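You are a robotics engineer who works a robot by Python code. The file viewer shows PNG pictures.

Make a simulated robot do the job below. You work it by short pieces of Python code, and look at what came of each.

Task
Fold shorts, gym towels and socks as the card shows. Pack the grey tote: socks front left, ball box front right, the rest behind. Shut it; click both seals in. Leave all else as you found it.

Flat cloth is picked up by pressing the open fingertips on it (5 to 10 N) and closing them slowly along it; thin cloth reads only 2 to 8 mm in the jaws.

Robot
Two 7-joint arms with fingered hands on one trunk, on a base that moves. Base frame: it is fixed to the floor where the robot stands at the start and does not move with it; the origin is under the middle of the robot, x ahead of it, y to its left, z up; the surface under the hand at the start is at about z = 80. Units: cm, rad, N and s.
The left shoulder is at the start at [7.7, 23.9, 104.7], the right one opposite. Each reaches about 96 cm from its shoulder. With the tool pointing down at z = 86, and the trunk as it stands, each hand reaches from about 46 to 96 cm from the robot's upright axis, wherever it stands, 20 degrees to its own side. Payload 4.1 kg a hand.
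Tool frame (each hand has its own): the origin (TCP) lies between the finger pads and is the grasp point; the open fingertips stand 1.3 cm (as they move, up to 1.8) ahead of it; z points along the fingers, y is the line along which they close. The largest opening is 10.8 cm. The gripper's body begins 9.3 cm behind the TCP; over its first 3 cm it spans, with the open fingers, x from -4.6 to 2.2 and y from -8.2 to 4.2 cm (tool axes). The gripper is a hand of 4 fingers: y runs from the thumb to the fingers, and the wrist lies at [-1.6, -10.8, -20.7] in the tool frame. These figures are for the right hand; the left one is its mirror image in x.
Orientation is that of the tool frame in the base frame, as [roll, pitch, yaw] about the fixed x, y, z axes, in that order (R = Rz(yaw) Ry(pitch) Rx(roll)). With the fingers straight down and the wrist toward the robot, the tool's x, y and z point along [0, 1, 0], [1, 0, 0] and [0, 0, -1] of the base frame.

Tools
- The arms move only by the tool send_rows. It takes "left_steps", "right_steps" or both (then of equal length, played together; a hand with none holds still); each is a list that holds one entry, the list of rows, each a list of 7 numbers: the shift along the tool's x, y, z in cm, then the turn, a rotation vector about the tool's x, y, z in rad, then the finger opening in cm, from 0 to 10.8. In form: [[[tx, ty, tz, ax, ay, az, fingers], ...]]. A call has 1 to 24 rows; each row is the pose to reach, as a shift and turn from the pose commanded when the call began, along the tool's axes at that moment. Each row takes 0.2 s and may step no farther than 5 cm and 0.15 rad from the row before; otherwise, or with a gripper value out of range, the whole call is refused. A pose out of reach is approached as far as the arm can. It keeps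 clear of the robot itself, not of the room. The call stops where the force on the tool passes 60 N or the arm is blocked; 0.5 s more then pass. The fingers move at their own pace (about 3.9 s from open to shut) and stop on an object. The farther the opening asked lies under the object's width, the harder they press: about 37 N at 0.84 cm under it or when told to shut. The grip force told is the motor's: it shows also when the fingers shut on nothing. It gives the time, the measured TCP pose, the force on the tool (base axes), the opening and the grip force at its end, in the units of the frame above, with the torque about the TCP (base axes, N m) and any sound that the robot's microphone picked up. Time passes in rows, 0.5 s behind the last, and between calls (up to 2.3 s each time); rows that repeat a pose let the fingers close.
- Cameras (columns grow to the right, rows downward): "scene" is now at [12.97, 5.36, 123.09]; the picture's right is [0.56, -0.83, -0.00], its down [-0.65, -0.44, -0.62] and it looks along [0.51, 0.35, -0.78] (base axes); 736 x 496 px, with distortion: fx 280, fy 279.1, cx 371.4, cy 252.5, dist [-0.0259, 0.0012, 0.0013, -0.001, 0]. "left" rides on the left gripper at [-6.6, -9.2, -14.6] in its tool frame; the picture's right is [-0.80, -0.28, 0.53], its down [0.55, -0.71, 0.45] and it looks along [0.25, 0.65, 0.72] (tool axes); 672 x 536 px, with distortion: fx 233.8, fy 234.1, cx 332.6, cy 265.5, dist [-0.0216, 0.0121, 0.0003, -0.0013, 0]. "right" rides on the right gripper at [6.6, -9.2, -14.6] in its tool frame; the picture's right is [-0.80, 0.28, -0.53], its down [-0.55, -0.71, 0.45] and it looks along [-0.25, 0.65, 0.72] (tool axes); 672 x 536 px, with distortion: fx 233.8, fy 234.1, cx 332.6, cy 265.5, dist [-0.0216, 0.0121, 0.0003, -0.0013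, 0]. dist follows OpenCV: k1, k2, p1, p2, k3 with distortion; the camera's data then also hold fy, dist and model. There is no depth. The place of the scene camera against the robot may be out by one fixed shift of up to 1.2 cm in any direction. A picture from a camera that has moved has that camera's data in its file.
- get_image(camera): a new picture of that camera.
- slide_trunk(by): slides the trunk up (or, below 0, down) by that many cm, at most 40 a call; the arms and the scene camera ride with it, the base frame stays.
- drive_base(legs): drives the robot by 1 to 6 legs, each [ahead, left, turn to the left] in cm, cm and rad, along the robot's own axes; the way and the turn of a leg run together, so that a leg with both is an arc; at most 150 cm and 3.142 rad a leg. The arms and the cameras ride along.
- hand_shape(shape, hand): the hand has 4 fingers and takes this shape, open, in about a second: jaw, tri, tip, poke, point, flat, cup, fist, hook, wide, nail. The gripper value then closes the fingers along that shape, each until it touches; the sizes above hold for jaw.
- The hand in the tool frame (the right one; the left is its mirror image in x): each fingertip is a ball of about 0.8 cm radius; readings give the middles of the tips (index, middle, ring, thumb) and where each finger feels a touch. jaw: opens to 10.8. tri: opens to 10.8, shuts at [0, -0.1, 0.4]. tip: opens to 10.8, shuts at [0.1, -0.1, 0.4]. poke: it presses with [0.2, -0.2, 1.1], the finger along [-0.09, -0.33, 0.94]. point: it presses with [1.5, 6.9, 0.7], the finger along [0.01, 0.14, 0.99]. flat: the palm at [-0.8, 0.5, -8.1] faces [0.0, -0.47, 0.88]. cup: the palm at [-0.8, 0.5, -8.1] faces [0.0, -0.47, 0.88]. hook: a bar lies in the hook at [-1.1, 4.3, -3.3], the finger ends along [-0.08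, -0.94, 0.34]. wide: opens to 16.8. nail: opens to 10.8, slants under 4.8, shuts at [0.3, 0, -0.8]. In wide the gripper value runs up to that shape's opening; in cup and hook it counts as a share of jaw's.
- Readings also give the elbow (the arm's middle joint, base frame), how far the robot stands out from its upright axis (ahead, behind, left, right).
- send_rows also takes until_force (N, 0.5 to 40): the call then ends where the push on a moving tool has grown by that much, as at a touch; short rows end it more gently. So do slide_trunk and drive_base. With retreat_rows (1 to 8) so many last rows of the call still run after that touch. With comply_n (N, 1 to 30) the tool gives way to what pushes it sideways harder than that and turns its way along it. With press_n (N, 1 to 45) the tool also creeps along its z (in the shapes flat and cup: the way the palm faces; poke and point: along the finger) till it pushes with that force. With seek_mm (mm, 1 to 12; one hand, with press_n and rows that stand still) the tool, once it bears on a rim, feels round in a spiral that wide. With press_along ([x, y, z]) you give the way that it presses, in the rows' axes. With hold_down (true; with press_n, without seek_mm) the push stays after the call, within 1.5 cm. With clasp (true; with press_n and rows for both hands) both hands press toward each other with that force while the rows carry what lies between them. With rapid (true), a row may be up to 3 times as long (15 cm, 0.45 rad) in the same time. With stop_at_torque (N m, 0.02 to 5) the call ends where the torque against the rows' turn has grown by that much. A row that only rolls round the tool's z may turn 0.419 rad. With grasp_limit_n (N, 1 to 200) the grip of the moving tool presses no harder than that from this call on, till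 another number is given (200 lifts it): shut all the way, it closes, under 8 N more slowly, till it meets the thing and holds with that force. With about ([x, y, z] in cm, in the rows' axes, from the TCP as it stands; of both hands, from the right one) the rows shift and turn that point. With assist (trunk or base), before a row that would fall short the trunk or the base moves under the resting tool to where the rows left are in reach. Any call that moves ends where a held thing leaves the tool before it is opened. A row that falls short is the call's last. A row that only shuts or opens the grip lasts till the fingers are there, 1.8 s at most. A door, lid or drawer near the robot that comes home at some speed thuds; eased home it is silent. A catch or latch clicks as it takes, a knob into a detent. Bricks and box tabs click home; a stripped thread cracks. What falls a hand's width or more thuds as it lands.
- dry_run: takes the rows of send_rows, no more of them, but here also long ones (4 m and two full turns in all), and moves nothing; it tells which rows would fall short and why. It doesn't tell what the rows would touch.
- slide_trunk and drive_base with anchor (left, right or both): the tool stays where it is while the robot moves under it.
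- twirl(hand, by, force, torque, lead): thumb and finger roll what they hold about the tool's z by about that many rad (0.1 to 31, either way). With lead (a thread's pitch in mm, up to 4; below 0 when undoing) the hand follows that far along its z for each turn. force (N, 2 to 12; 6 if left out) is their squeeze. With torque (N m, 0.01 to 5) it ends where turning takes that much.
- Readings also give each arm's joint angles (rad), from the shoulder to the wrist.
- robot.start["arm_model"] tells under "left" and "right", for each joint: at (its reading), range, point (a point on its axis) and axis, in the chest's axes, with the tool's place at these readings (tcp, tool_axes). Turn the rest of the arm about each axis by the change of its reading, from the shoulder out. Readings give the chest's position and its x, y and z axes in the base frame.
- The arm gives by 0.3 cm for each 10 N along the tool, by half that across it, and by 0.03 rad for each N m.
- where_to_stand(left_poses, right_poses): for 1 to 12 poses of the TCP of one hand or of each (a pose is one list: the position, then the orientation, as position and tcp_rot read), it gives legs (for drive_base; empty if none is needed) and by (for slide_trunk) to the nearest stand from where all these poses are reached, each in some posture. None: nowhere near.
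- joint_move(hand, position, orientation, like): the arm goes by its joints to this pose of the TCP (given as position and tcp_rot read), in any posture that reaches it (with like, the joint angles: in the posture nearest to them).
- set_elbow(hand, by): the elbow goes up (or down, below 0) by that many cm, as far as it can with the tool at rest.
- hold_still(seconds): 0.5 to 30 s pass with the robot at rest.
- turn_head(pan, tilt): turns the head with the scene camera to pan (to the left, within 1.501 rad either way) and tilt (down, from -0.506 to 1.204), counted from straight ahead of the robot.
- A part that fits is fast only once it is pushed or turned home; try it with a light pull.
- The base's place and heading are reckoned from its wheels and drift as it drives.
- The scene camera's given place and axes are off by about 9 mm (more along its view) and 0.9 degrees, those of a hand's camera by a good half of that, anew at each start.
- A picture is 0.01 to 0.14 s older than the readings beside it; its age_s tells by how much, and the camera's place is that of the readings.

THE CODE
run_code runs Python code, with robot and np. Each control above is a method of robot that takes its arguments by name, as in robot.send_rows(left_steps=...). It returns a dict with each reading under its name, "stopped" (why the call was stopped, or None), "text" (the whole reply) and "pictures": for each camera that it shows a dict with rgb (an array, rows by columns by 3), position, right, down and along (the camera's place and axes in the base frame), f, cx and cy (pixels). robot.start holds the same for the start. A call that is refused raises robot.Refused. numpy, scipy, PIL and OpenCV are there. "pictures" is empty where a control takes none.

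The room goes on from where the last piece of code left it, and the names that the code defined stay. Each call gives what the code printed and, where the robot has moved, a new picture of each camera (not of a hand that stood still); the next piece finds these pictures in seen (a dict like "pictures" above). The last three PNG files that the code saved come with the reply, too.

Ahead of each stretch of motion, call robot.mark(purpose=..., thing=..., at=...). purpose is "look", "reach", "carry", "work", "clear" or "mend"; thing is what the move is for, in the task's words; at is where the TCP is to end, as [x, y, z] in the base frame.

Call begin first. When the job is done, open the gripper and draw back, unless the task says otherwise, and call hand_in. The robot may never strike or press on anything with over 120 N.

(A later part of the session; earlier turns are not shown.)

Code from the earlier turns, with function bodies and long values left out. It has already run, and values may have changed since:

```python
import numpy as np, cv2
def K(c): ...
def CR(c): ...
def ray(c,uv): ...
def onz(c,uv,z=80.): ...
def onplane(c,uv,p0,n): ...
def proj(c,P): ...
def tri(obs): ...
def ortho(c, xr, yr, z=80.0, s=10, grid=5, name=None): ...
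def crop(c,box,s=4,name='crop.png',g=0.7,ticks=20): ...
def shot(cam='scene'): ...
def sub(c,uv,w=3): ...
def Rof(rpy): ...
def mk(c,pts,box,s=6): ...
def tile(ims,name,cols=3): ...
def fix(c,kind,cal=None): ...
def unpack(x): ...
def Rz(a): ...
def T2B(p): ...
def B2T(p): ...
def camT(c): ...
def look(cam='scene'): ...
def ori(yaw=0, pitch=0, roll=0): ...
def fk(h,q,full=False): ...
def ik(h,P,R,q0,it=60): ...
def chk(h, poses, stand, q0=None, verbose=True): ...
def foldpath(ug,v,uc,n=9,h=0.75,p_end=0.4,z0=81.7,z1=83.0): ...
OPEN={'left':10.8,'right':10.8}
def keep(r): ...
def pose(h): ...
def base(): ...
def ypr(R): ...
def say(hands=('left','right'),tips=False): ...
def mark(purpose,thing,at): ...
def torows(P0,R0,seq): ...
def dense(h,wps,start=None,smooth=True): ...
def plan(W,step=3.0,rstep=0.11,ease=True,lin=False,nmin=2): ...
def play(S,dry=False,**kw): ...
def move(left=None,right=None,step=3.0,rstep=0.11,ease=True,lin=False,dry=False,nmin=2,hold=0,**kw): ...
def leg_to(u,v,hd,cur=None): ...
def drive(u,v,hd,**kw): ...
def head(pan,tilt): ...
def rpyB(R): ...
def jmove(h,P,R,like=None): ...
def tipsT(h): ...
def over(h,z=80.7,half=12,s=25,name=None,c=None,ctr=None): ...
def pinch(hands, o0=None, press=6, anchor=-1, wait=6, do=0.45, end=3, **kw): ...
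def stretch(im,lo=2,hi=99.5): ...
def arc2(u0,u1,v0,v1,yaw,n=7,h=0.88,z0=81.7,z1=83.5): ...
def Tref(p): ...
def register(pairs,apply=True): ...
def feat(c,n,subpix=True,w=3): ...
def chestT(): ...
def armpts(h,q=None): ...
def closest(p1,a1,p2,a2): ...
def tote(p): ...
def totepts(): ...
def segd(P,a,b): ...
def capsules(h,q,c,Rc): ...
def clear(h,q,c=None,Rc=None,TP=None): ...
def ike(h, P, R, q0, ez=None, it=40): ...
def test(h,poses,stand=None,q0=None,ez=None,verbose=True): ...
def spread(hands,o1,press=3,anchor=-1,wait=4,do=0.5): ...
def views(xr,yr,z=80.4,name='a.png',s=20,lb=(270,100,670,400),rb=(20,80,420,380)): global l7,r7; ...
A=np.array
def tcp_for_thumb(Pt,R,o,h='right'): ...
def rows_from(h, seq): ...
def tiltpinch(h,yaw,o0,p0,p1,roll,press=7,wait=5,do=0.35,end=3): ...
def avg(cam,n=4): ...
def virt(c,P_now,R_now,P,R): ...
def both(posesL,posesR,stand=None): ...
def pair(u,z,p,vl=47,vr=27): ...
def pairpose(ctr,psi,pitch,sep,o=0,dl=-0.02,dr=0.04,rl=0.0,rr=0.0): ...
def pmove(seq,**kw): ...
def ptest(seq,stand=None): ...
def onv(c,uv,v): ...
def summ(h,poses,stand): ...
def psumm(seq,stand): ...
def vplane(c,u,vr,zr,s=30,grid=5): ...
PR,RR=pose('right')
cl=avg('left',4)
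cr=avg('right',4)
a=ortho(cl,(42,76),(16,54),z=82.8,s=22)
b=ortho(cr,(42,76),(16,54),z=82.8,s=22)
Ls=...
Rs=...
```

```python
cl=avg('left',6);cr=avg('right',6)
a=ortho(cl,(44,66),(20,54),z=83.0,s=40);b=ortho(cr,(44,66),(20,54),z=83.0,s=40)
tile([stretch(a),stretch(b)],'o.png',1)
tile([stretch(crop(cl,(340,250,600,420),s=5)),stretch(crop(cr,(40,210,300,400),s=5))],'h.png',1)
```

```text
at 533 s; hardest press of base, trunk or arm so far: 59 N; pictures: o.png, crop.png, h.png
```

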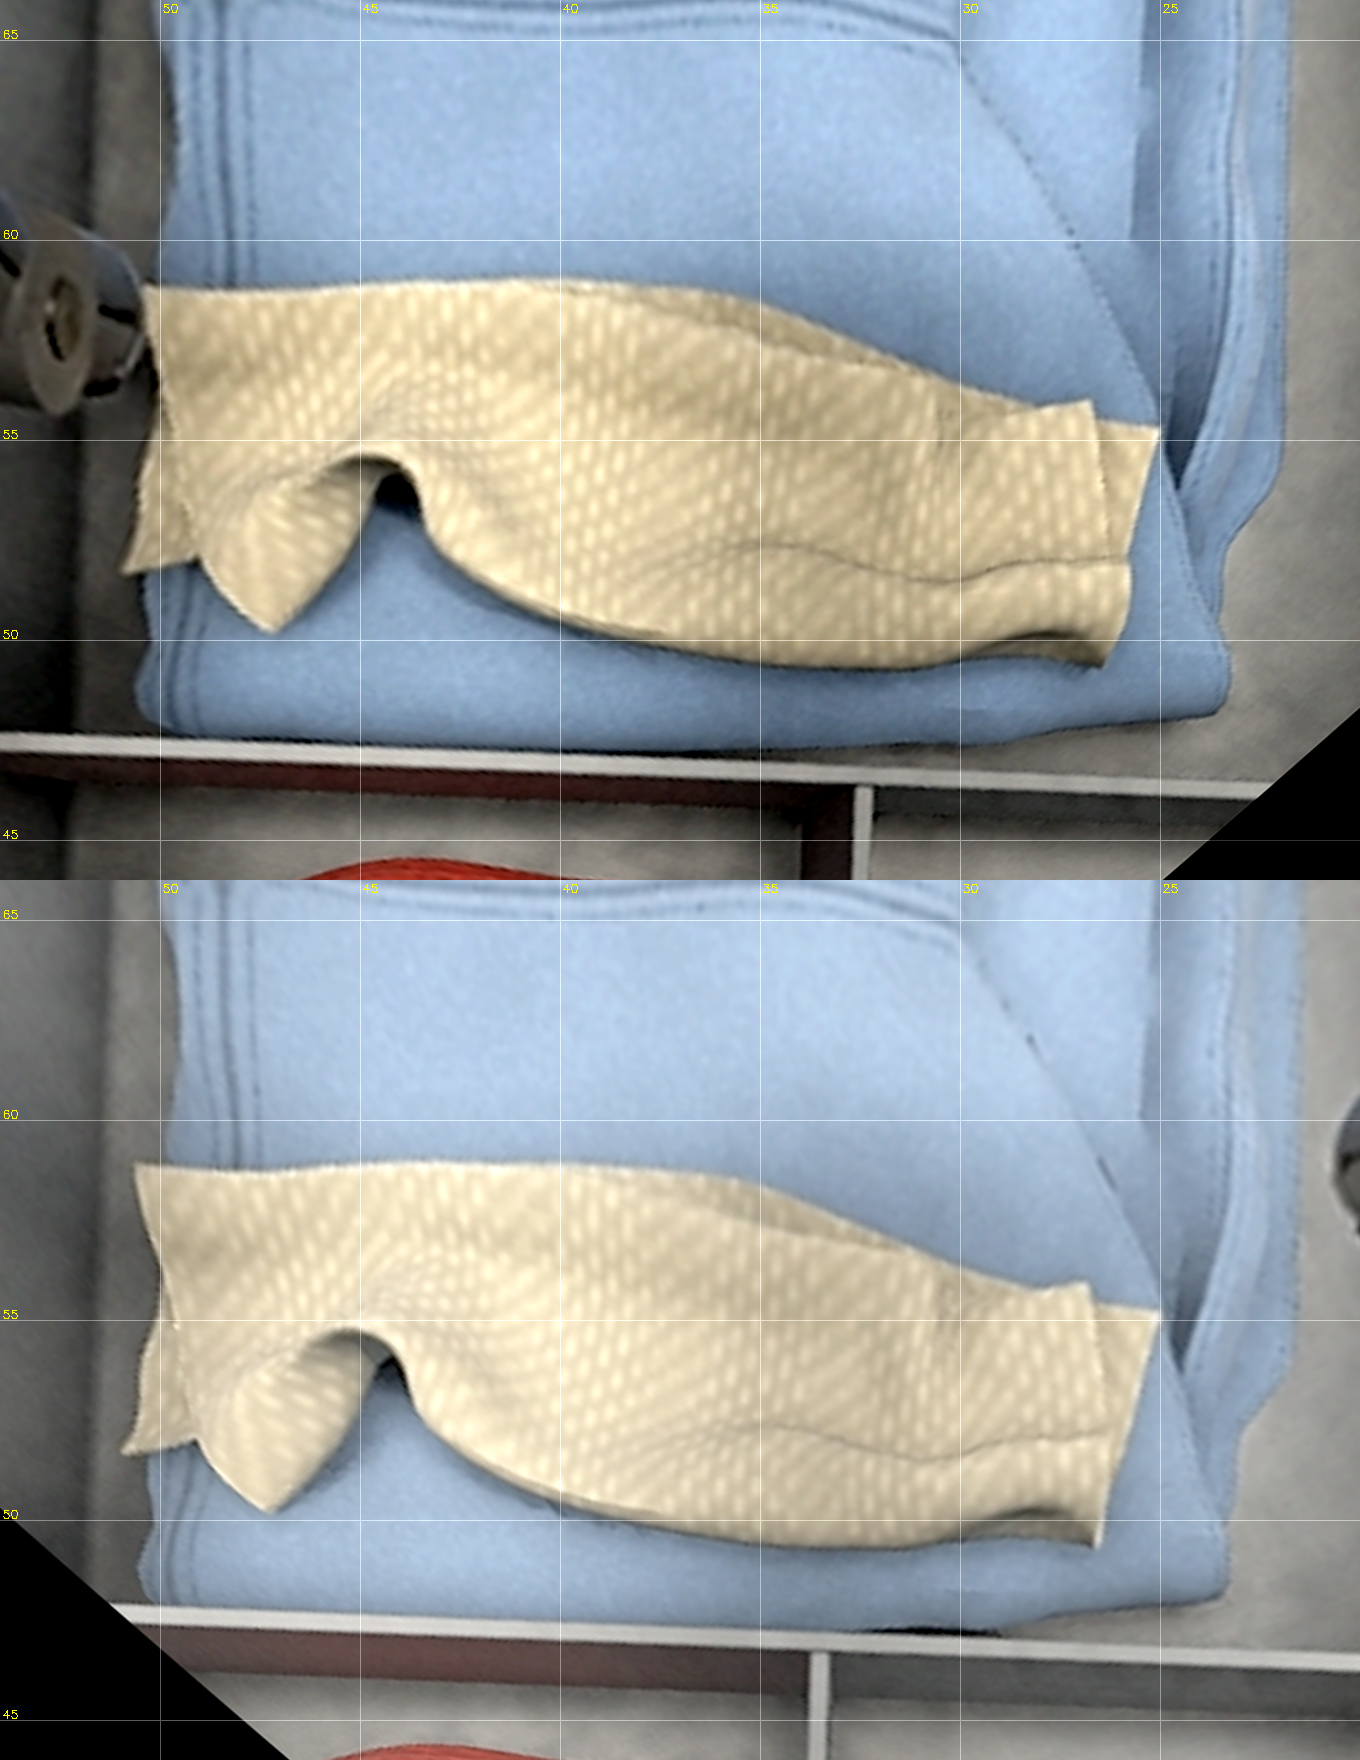

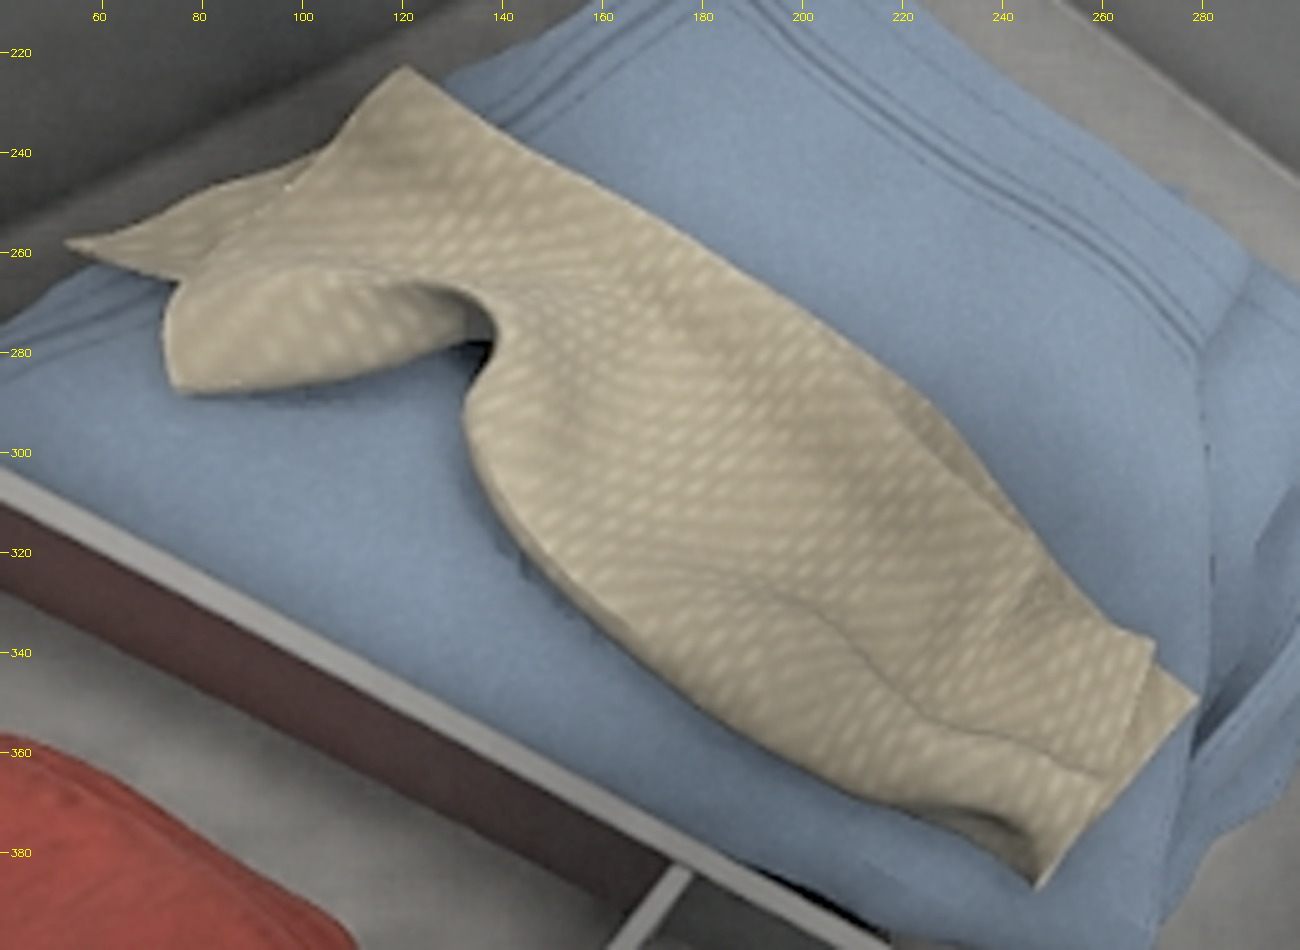

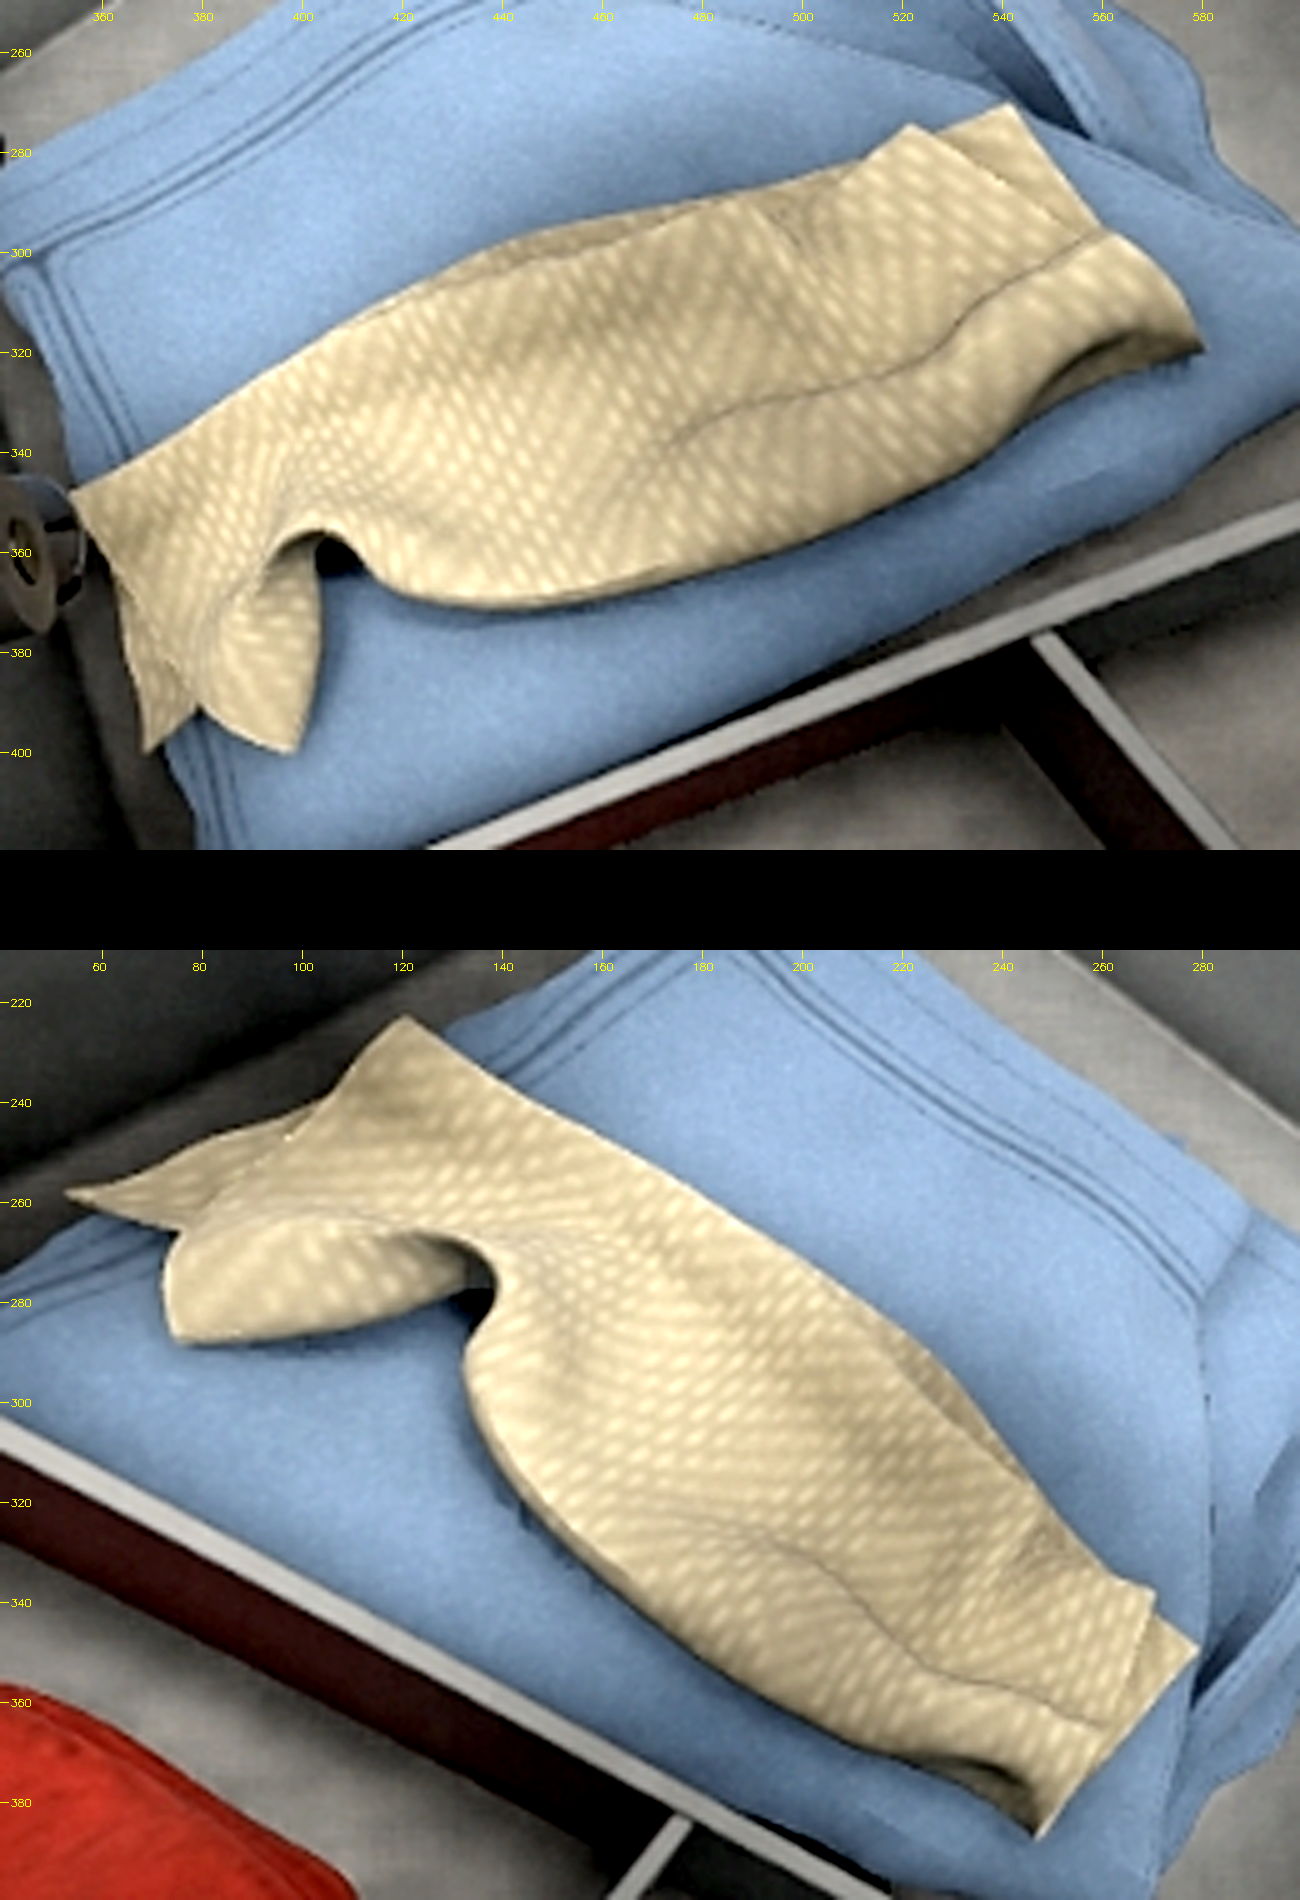

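```python
cs=avg('scene',4)
ims=[stretch(ortho(c,(38,52),(16,56),z=89.5,s=25)) for c in (cs,cl,cr)]
tile(ims,'o.png',1)
print('flap corner',tri([(cl,(398,400)),(cr,(75,288))]))
print('arch top',tri([(cl,(403,355)),(cr,(132,267))]))
print('right near corner',tri([(cl,(580,320)),(cr,(247,387))]))
print('right far corner',tri([(cl,(541,270)),(cr,(279,349))]))
tile([stretch(crop(cs,(300,220,420,270),s=12))],'h.png',1)
```

```text
flap corner (array([50.14, 47.18, 83.22]), [0.017577489161361252, 0.01757748916135688])
arch top (array([52.07, 42.62, 90.38]), [0.04983319647104385, 0.049833196471029205])
right near corner (array([49.23, 26.71, 83.58]), [0.012400495922137926, 0.012400495922132191])
right far corner (array([55.24, 25.07, 83.06]), [0.061280196947985595, 0.061280196947966874])
at 533 s; hardest press of base, trunk or arm so far: 59 N; pictures: o.png, crop.png, h.png
```

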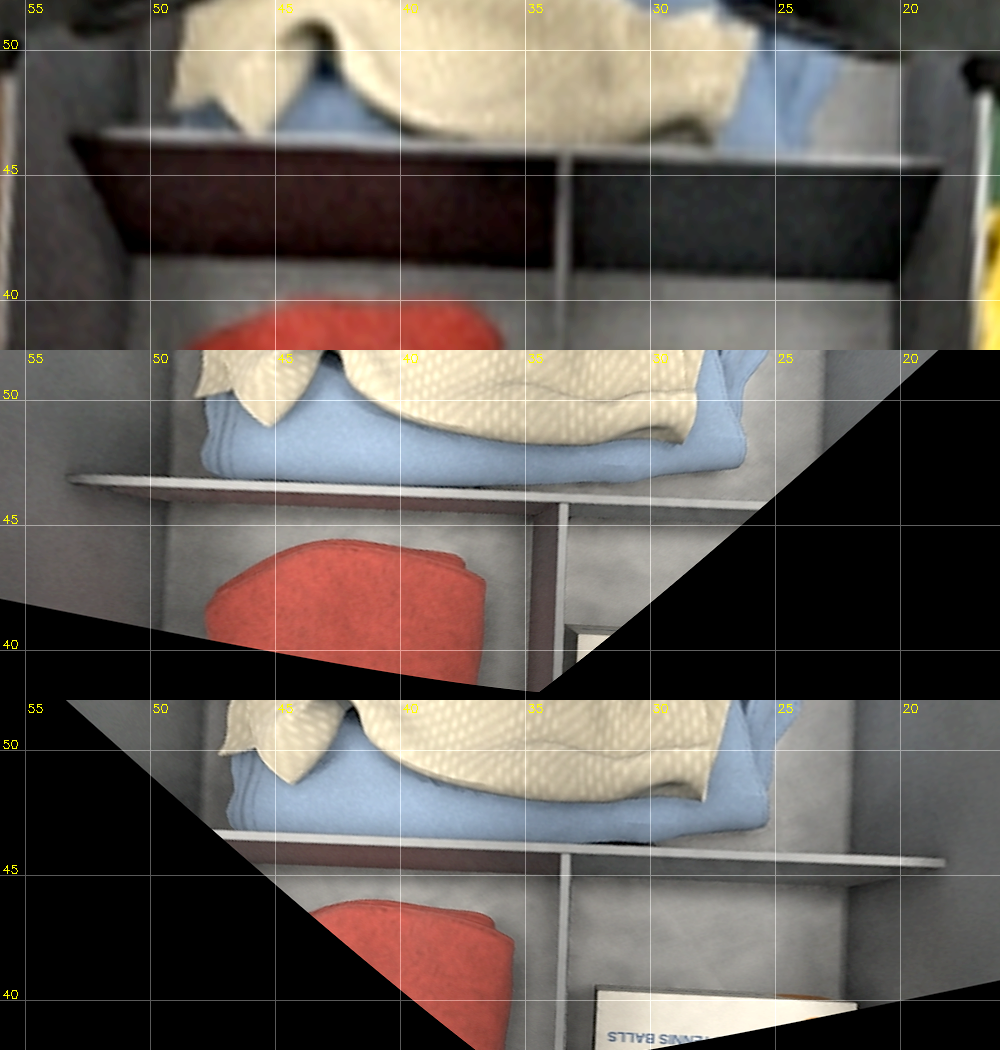

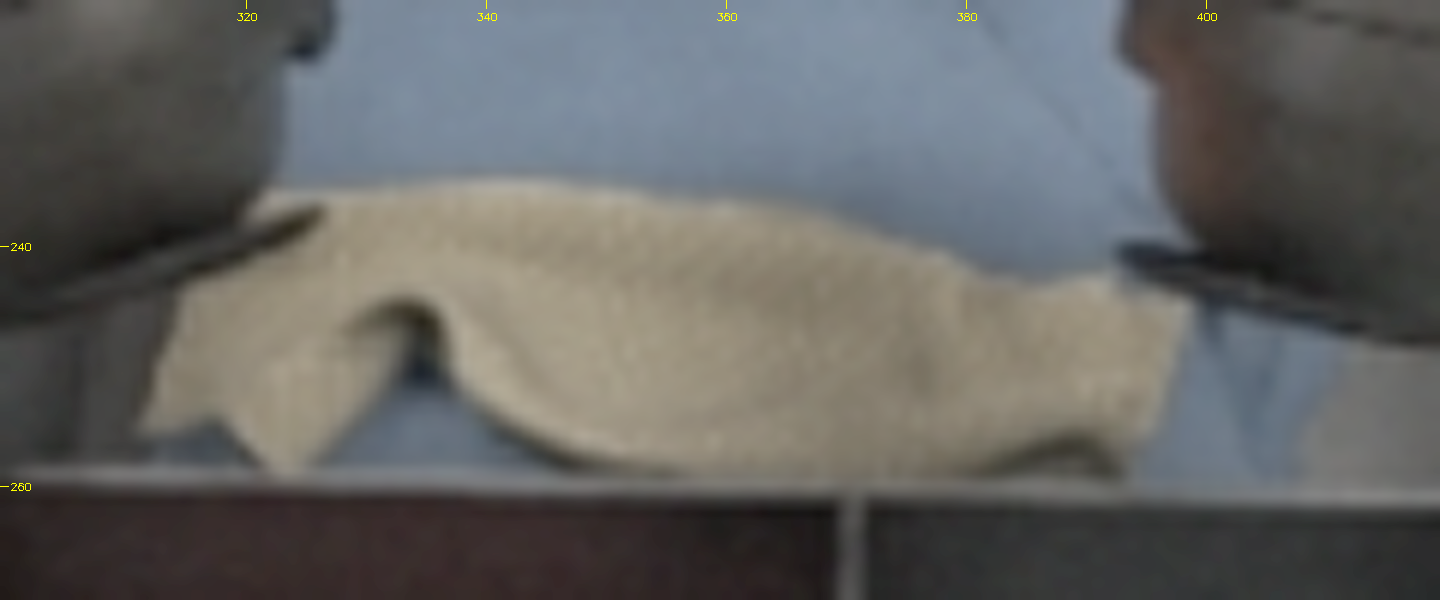

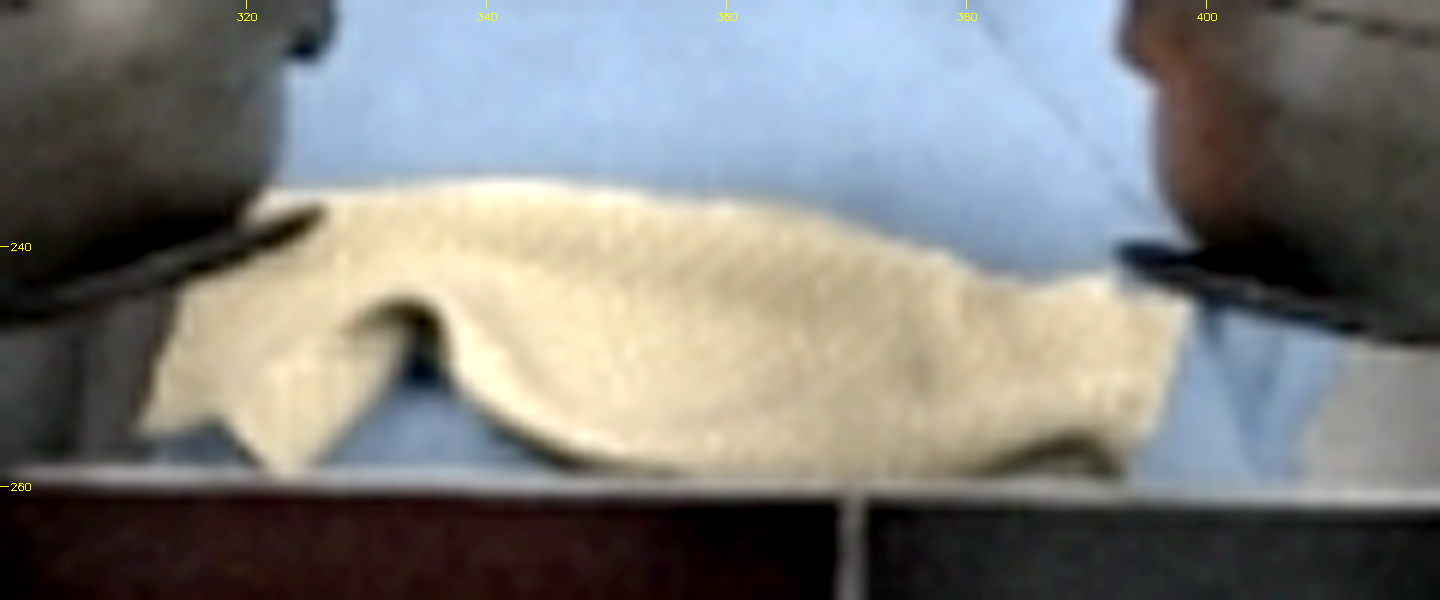

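```python
PL,RL=pose('left')
for nm,a,b in [('distal',(339,360),(57,168)),('prox',(314,355),(20,100))]:
    p,e=tri([(cl,a),(cr,b)]);print(nm,RL.T@(p-PL),e)
RLh=ori(0.05,0.08,-0.05);oL=7.5
PLh=tcp_for_thumb([51.6,47.1,83.6],RLh,oL,'left')
RRh=ori(-0.05,0.0,0.06);oR=3.0
PRh=tcp_for_thumb([50.2,28.6,83.6],RRh,oR,'right')
print(PLh,PRh)
test('left',[(PLh,RLh)]);test('right',[(PRh,RRh),(PRh+[1.1,-2,0],RRh)])
print(ori(0,0,0.1))
```

```text
distal [ 0.21 -3.45 -0.73] [0.048585492959363624, 0.0485854929593672]
prox [-0.82 -4.27 -5.12] [0.14094986416771993, 0.14094986416772573]
[56.12 47.04 84.28] [52.51 28.77 83.92]
left [56.12 47.04 84.28] err 0.0 margin 0.87 j3 elbow [ 21.  74. 108.] clear palm 0.4 fore 1.4
right [52.51 28.77 83.92] err 0.0 margin 0.77 j5 elbow [ 23.  -2. 107.] clear fore 2.4 fore 2.4
right [53.61 26.77 83.92] err 0.0 margin 0.81 j5 elbow [ 23.  -3. 108.] clear fore 2.4 fore 2.4
[[ 0.   1.   0. ]
 [ 1.   0.   0.1]
 [ 0.1  0.  -1. ]]
at 533 s; hardest press of base, trunk or arm so far: 59 N; pictures: none, as the robot has not moved
```

```python
RLh=ori(0.08,0.05,0.10);oL=7.5
PLh=tcp_for_thumb([51.5,47.1,83.6],RLh,oL,'left')
test('left',[(PLh,RLh)])
up=A([0,0,1.0])
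mark('mend','white gym towel',(PLh+PRh)/2)
res=move(left=[(PLh+up*9+[0,-0.5,0],RLh,6.5),(PLh+up*2.3,RLh,oL)],right=[(PRh+up*9+[0.5,0,0],RRh,3.4),(PRh+up*2.6,RRh,oR)],step=2.0)
say(tips=True)
```

```text
left [56.04 47.13 84.1 ] err 0.0 margin 0.74 j5 elbow [ 24.  72. 109.] clear palm 1.4 fore 2.4
t 535.6 stopped None base [ -6.92  34.08  -0.01 136.33]
  left [56.01 47.15 86.38] ypr [0.08 0.05 0.1 ] open 7.33 grip 0.2 F [-1.  -0.7 -0.4] q [ 0.59  0.56 -1.14  1.69  0.05 -1.32  1.35] elb [ 24.  73. 110.]
    tips [[-0.9, 4.46, 0.41], [0.89, 4.5, 0.41], [2.73, 4.55, 0.04], [0.45, -4.44, 0.23]]
  right [52.46 28.7  86.48] ypr [-0.04  0.    0.05] open 3.12 grip 0.2 F [1.1 0.9 0.8] q [ 0.61  0.46 -1.19  1.72  0.09 -1.3   1.42] elb [ 24.  -2. 108.]
    tips [[0.76, 2.33, 0.51], [-1.02, 2.29, 0.36], [-2.83, 2.39, 0.04], [-0.09, -2.45, 0.31]]
  >> left joints allow a turn about the tool's z of: [1.396, -0.349]
  >> right joints allow a turn about the tool's z of: [0.698, -1.396]
  >> hardest press of base, trunk or arm so far: 59 N
  >> stops so far: 2
at 536 s; hardest press of base, trunk or arm so far: 59 N; pictures: scene, right, left
```

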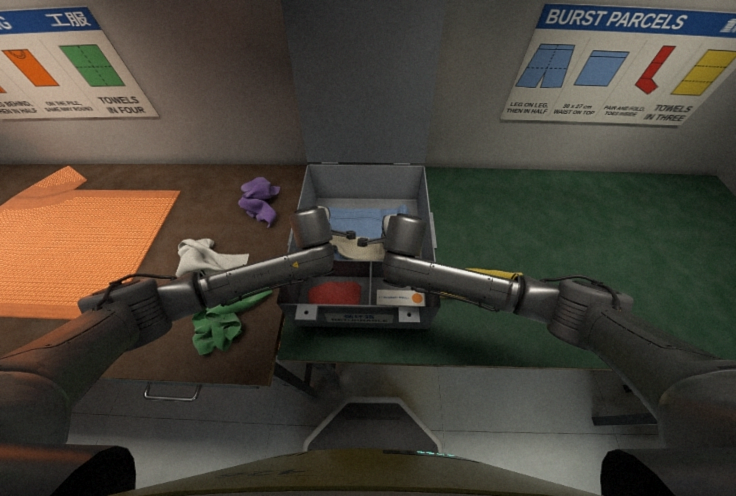

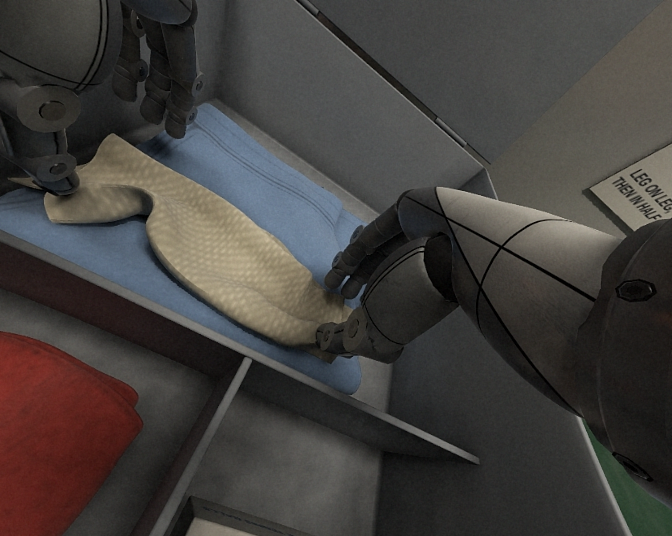

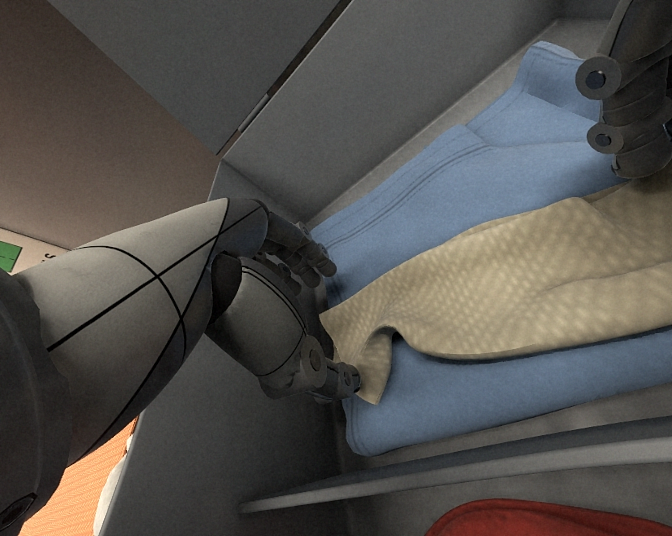

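```python
mark('mend','white gym towel',PLh)
rl_=[[0,0,min(0.5*(i+1),1.5),0,0,0,oL] for i in range(9)]
rr_=[[0,0,min(0.5*(i+1),1.5),0,0,0,oR] for i in range(9)]
res=robot.send_rows(left_steps=[rl_],right_steps=[rr_],press_n=5,hold_down=True);keep(res)
say(tips=True)
print(res['text'][-900:])
```

```text
t 537.8 stopped None base [ -6.92  34.08  -0.01 136.33]
  left [56.09 47.47 83.06] ypr [0.08 0.05 0.1 ] open 7.36 grip 0.0 F [-1.  -2.3  0.4] q [ 0.56  0.53 -1.15  1.59  0.01 -1.24  1.36] elb [ 23.  72. 108.]
    tips [[-0.9, 4.46, 0.41], [0.89, 4.5, 0.41], [2.73, 4.55, 0.04], [0.45, -4.44, 0.23]]
  right [52.47 28.79 84.72] ypr [-0.04  0.    0.05] open 3.12 grip 0.2 F [1.6 1.  1.5] q [ 0.59  0.44 -1.19  1.67  0.07 -1.26  1.42] elb [ 23.  -2. 108.]
    tips [[0.76, 2.33, 0.51], [-1.02, 2.29, 0.36], [-2.83, 2.39, 0.04], [-0.09, -2.45, 0.31]]
  >> left_mean force: [0.02, -2.37, -0.5]
  >> right_mean force: [1.72, 0.62, 1.5]
  >> left joints allow a turn about the tool's z of: [1.222, -0.349]
  >> right joints allow a turn about the tool's z of: [0.873, -1.396]
  >> hardest press of base, trunk or arm so far: 59 N
  >> stops so far: 2
142, -0.054, 1.684]
right_ft_force: [1.4, 1.2, 1.5]
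right_mean force: [1.72, 0.62, 1.5]
right_still pressing with: 5
right_wrist_torque: [-0.35, 0.32, 0.2]
right_opening: 3.12
right_gripper_force: 0.2
right_shape: jaw
right_fingertips: [[0.76, 2.33, 0.51], [-1.02, 2.29, 0.36], [-2.83, 2.39, 0.04], [-0.09, -2.45, 0.31]]
right_joint angles: [0.59, 0.44, -1.194, 1.665, 0.07, -1.258, 1.421]
right_elbow: [23.8, 1.6, 107.6]
left joints allow a turn about the tool's z of: [1.222, -0.349]
right joints allow a turn about the tool's z of: [0.873, -1.396]
trunk travel left (down, up): [-87.0, 7.0]
robot x, y, heading: [-11.4, 32.56, 0.144]
stands out: [70.0, 29.0, 47.0, 42.0]
chest position: [-10.81, 32.49, 136.33]
chest axes: [[0.9903, 0.1388, -0.0037], [-0.1388, 0.9903, -0.0002], [0.0036, 0.0007, 1.0]]
head pan, tilt: [0.002, 0.998]
hardest press of base, trunk or arm so far: 59 N
stops so far: 2
at 538 s; hardest press of base, trunk or arm so far: 59 N; pictures: scene, right, left
```

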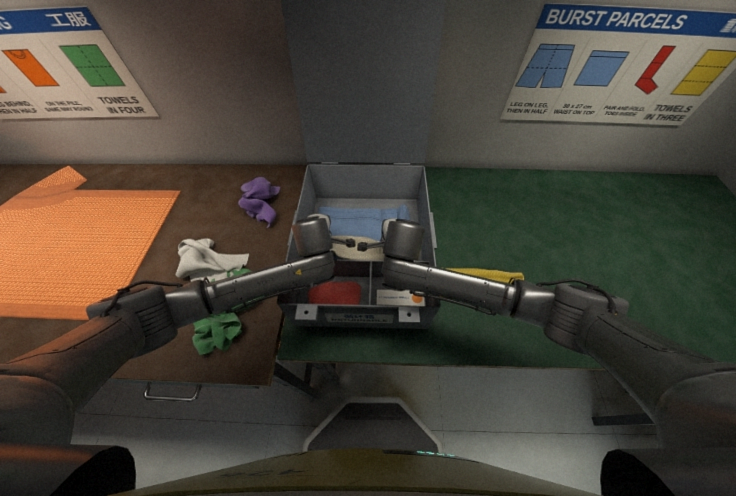

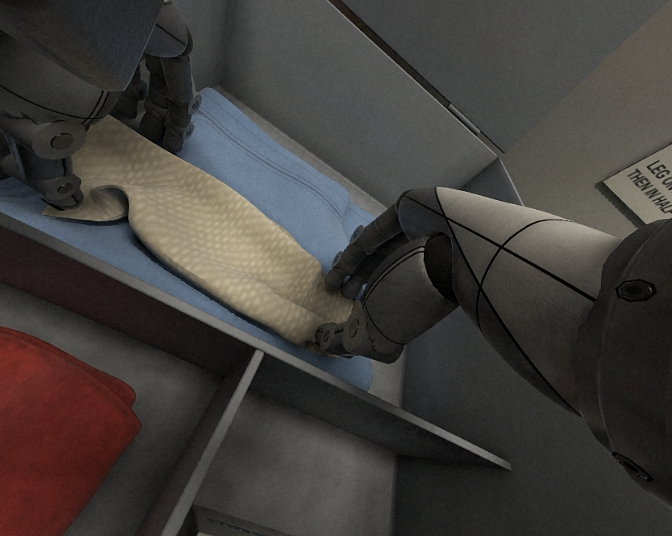

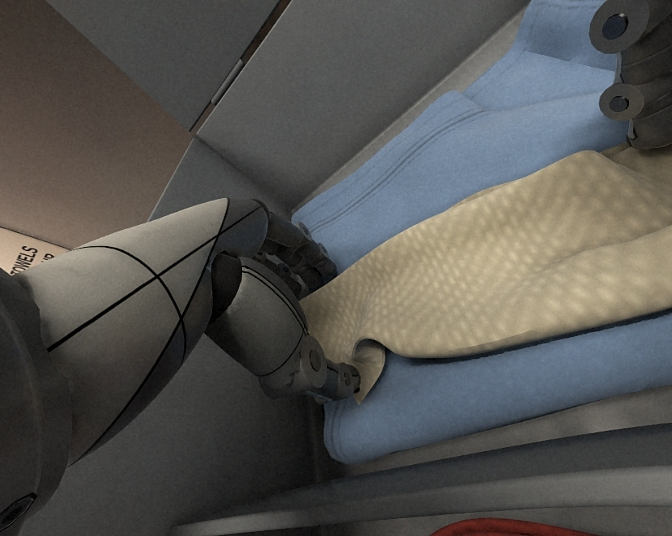

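```python
rr_=[[0,0,min(0.4*(i+1),1.2),0,0,0,oR] for i in range(8)]
rl_=[[0,0,0,0,0,0,oL] for i in range(8)]
res=robot.send_rows(left_steps=[rl_],right_steps=[rr_],press_n=5,hold_down=True);keep(res)
say(tips=True)
print([l for l in res['text'].split('\n') if 'touch' in l or 'pressing' in l])
```

```text
t 539.7 stopped None base [ -6.92  34.08  -0.01 136.33]
  left [56.13 47.48 82.53] ypr [0.08 0.05 0.1 ] open 7.33 grip 0.1 F [-1.3 -1.6  4.5] q [ 0.56  0.53 -1.15  1.57  0.01 -1.23  1.36] elb [ 23.  72. 108.]
    tips [[-0.9, 4.46, 0.41], [0.89, 4.5, 0.41], [2.73, 4.55, 0.04], [0.57, -4.6, 0.21]]
  right [52.44 28.88 83.65] ypr [-0.04 -0.    0.05] open 3.07 grip 0.1 F [0.2 0.7 2.7] q [ 0.58  0.43 -1.2   1.63  0.06 -1.23  1.42] elb [ 23.  -2. 107.]
    tips [[0.76, 2.33, 0.51], [-1.02, 2.29, 0.36], [-2.83, 2.39, 0.04], [-0.09, -2.33, 0.26]]
  >> left_mean force: [-0.73, -1.99, 3.08]
  >> right_mean force: [0.24, 0.57, 2.67]
  >> left joints allow a turn about the tool's z of: [1.222, -0.349]
  >> right joints allow a turn about the tool's z of: [0.698, -2.967]
  >> hardest press of base, trunk or arm so far: 59 N
  >> stops so far: 2
['left_still pressing with: 5', 'right_still pressing with: 5']
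at 540 s; hardest press of base, trunk or arm so far: 59 N; pictures: scene, right, left
```

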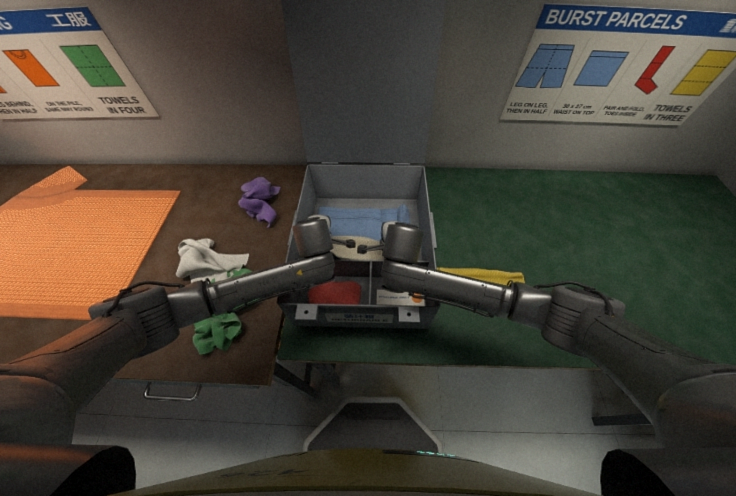

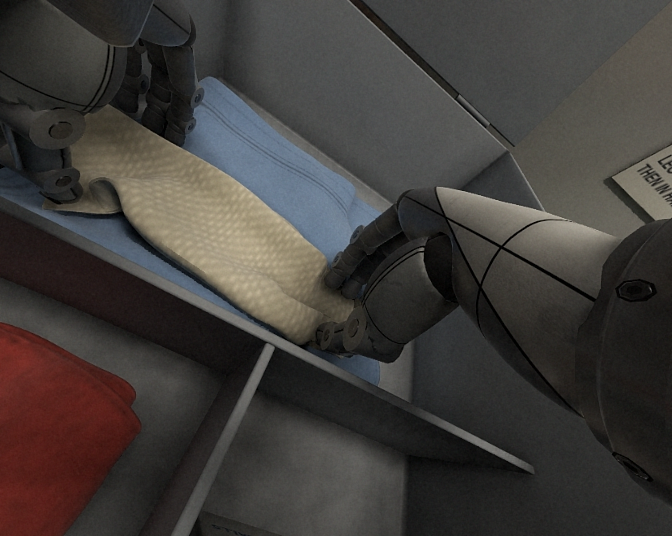

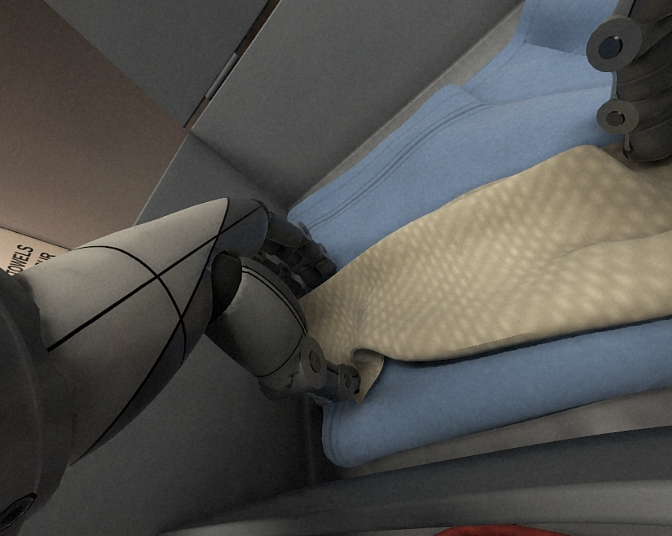

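```python
mark('mend','white gym towel',[53.5,26.7,83.2])
rr_=[[0,0,0,0,0,0,oR]]*4+[[-2.2*f,1.0*f,0,0,0,0,oR+2.2*f] for f in np.linspace(0,1,8)[1:]]
rr_+= [rr_[-1]]*2
res=robot.send_rows(right_steps=[[list(map(float,x)) for x in rr_]],press_n=5);keep(res);OPEN['right']=5.2
say(tips=True)
cl=look('left')
```

```text
t 542.8 stopped None base [ -6.92  34.08  -0.01 136.33]
  left [56.14 47.46 82.55] ypr [0.08 0.04 0.1 ] open 7.41 grip 0.1 F [-1.8 -1.5  4.7] q [ 0.56  0.53 -1.15  1.57  0.02 -1.23  1.36] elb [ 23.  72. 108.]
    tips [[-0.9, 4.46, 0.41], [0.89, 4.5, 0.41], [2.73, 4.55, 0.04], [0.51, -4.62, 0.31]]
  right [53.31 26.66 82.76] ypr [-0.04  0.    0.05] open 3.59 grip 3.0 F [1.2 1.2 1.8] q [ 0.57  0.46 -1.19  1.61  0.07 -1.18  1.41] elb [ 22.  -3. 108.]
    tips [[0.71, 1.83, 0.14], [-0.89, 2.67, 0.29], [-2.69, 2.77, 0.01], [0.21, -0.76, -0.28]]
  >> left_mean force: [-1.56, -1.88, 4.73]
  >> right_mean force: [0.62, 1.6, 2.51]
  >> right joints allow a turn about the tool's z of: [0.873, -2.793]
  >> hardest press of base, trunk or arm so far: 59 N
  >> stops so far: 2
at 543 s; hardest press of base, trunk or arm so far: 59 N; pictures: scene, right
```

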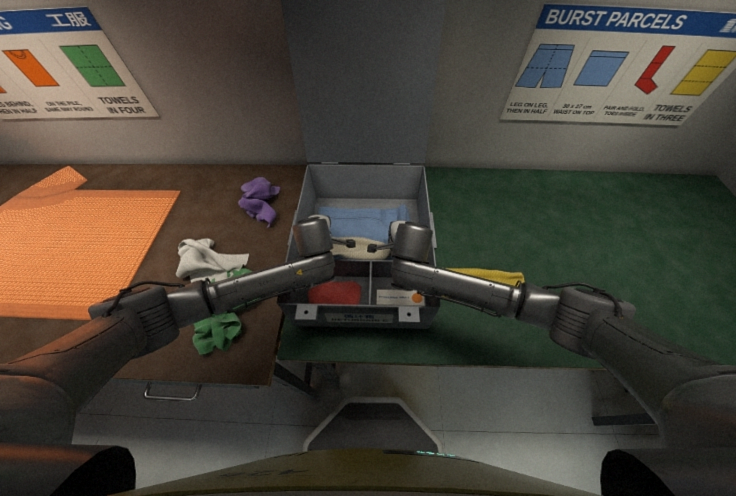

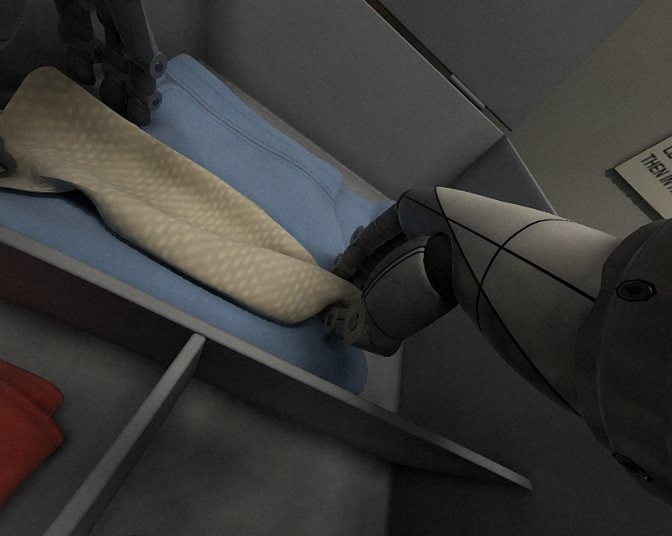

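```python
cl=avg('left',4);cr=avg('right',4)
tile([stretch(crop(cl,(280,100,672,430),s=3)),stretch(crop(cr,(0,50,400,380),s=3))],'h.png',1)
say(tips=True)
```

```text
t 542.8 stopped None base [ -6.92  34.08  -0.01 136.33]
  left [56.14 47.46 82.55] ypr [0.08 0.04 0.1 ] open 7.41 grip 0.1 F [-1.8 -1.5  4.7] q [ 0.56  0.53 -1.15  1.57  0.02 -1.23  1.36] elb [ 23.  72. 108.]
    tips [[-0.9, 4.46, 0.41], [0.89, 4.5, 0.41], [2.73, 4.55, 0.04], [0.51, -4.62, 0.31]]
  right [53.31 26.66 82.76] ypr [-0.04  0.    0.05] open 3.59 grip 3.0 F [1.2 1.2 1.8] q [ 0.57  0.46 -1.19  1.61  0.07 -1.18  1.41] elb [ 22.  -3. 108.]
    tips [[0.71, 1.83, 0.14], [-0.89, 2.67, 0.29], [-2.69, 2.77, 0.01], [0.21, -0.76, -0.28]]
  >> left_mean force: [-1.56, -1.88, 4.73]
  >> right_mean force: [0.62, 1.6, 2.51]
  >> right joints allow a turn about the tool's z of: [0.873, -2.793]
  >> hardest press of base, trunk or arm so far: 59 N
  >> stops so far: 2
at 543 s; hardest press of base, trunk or arm so far: 59 N; pictures: crop.png, h.png
```

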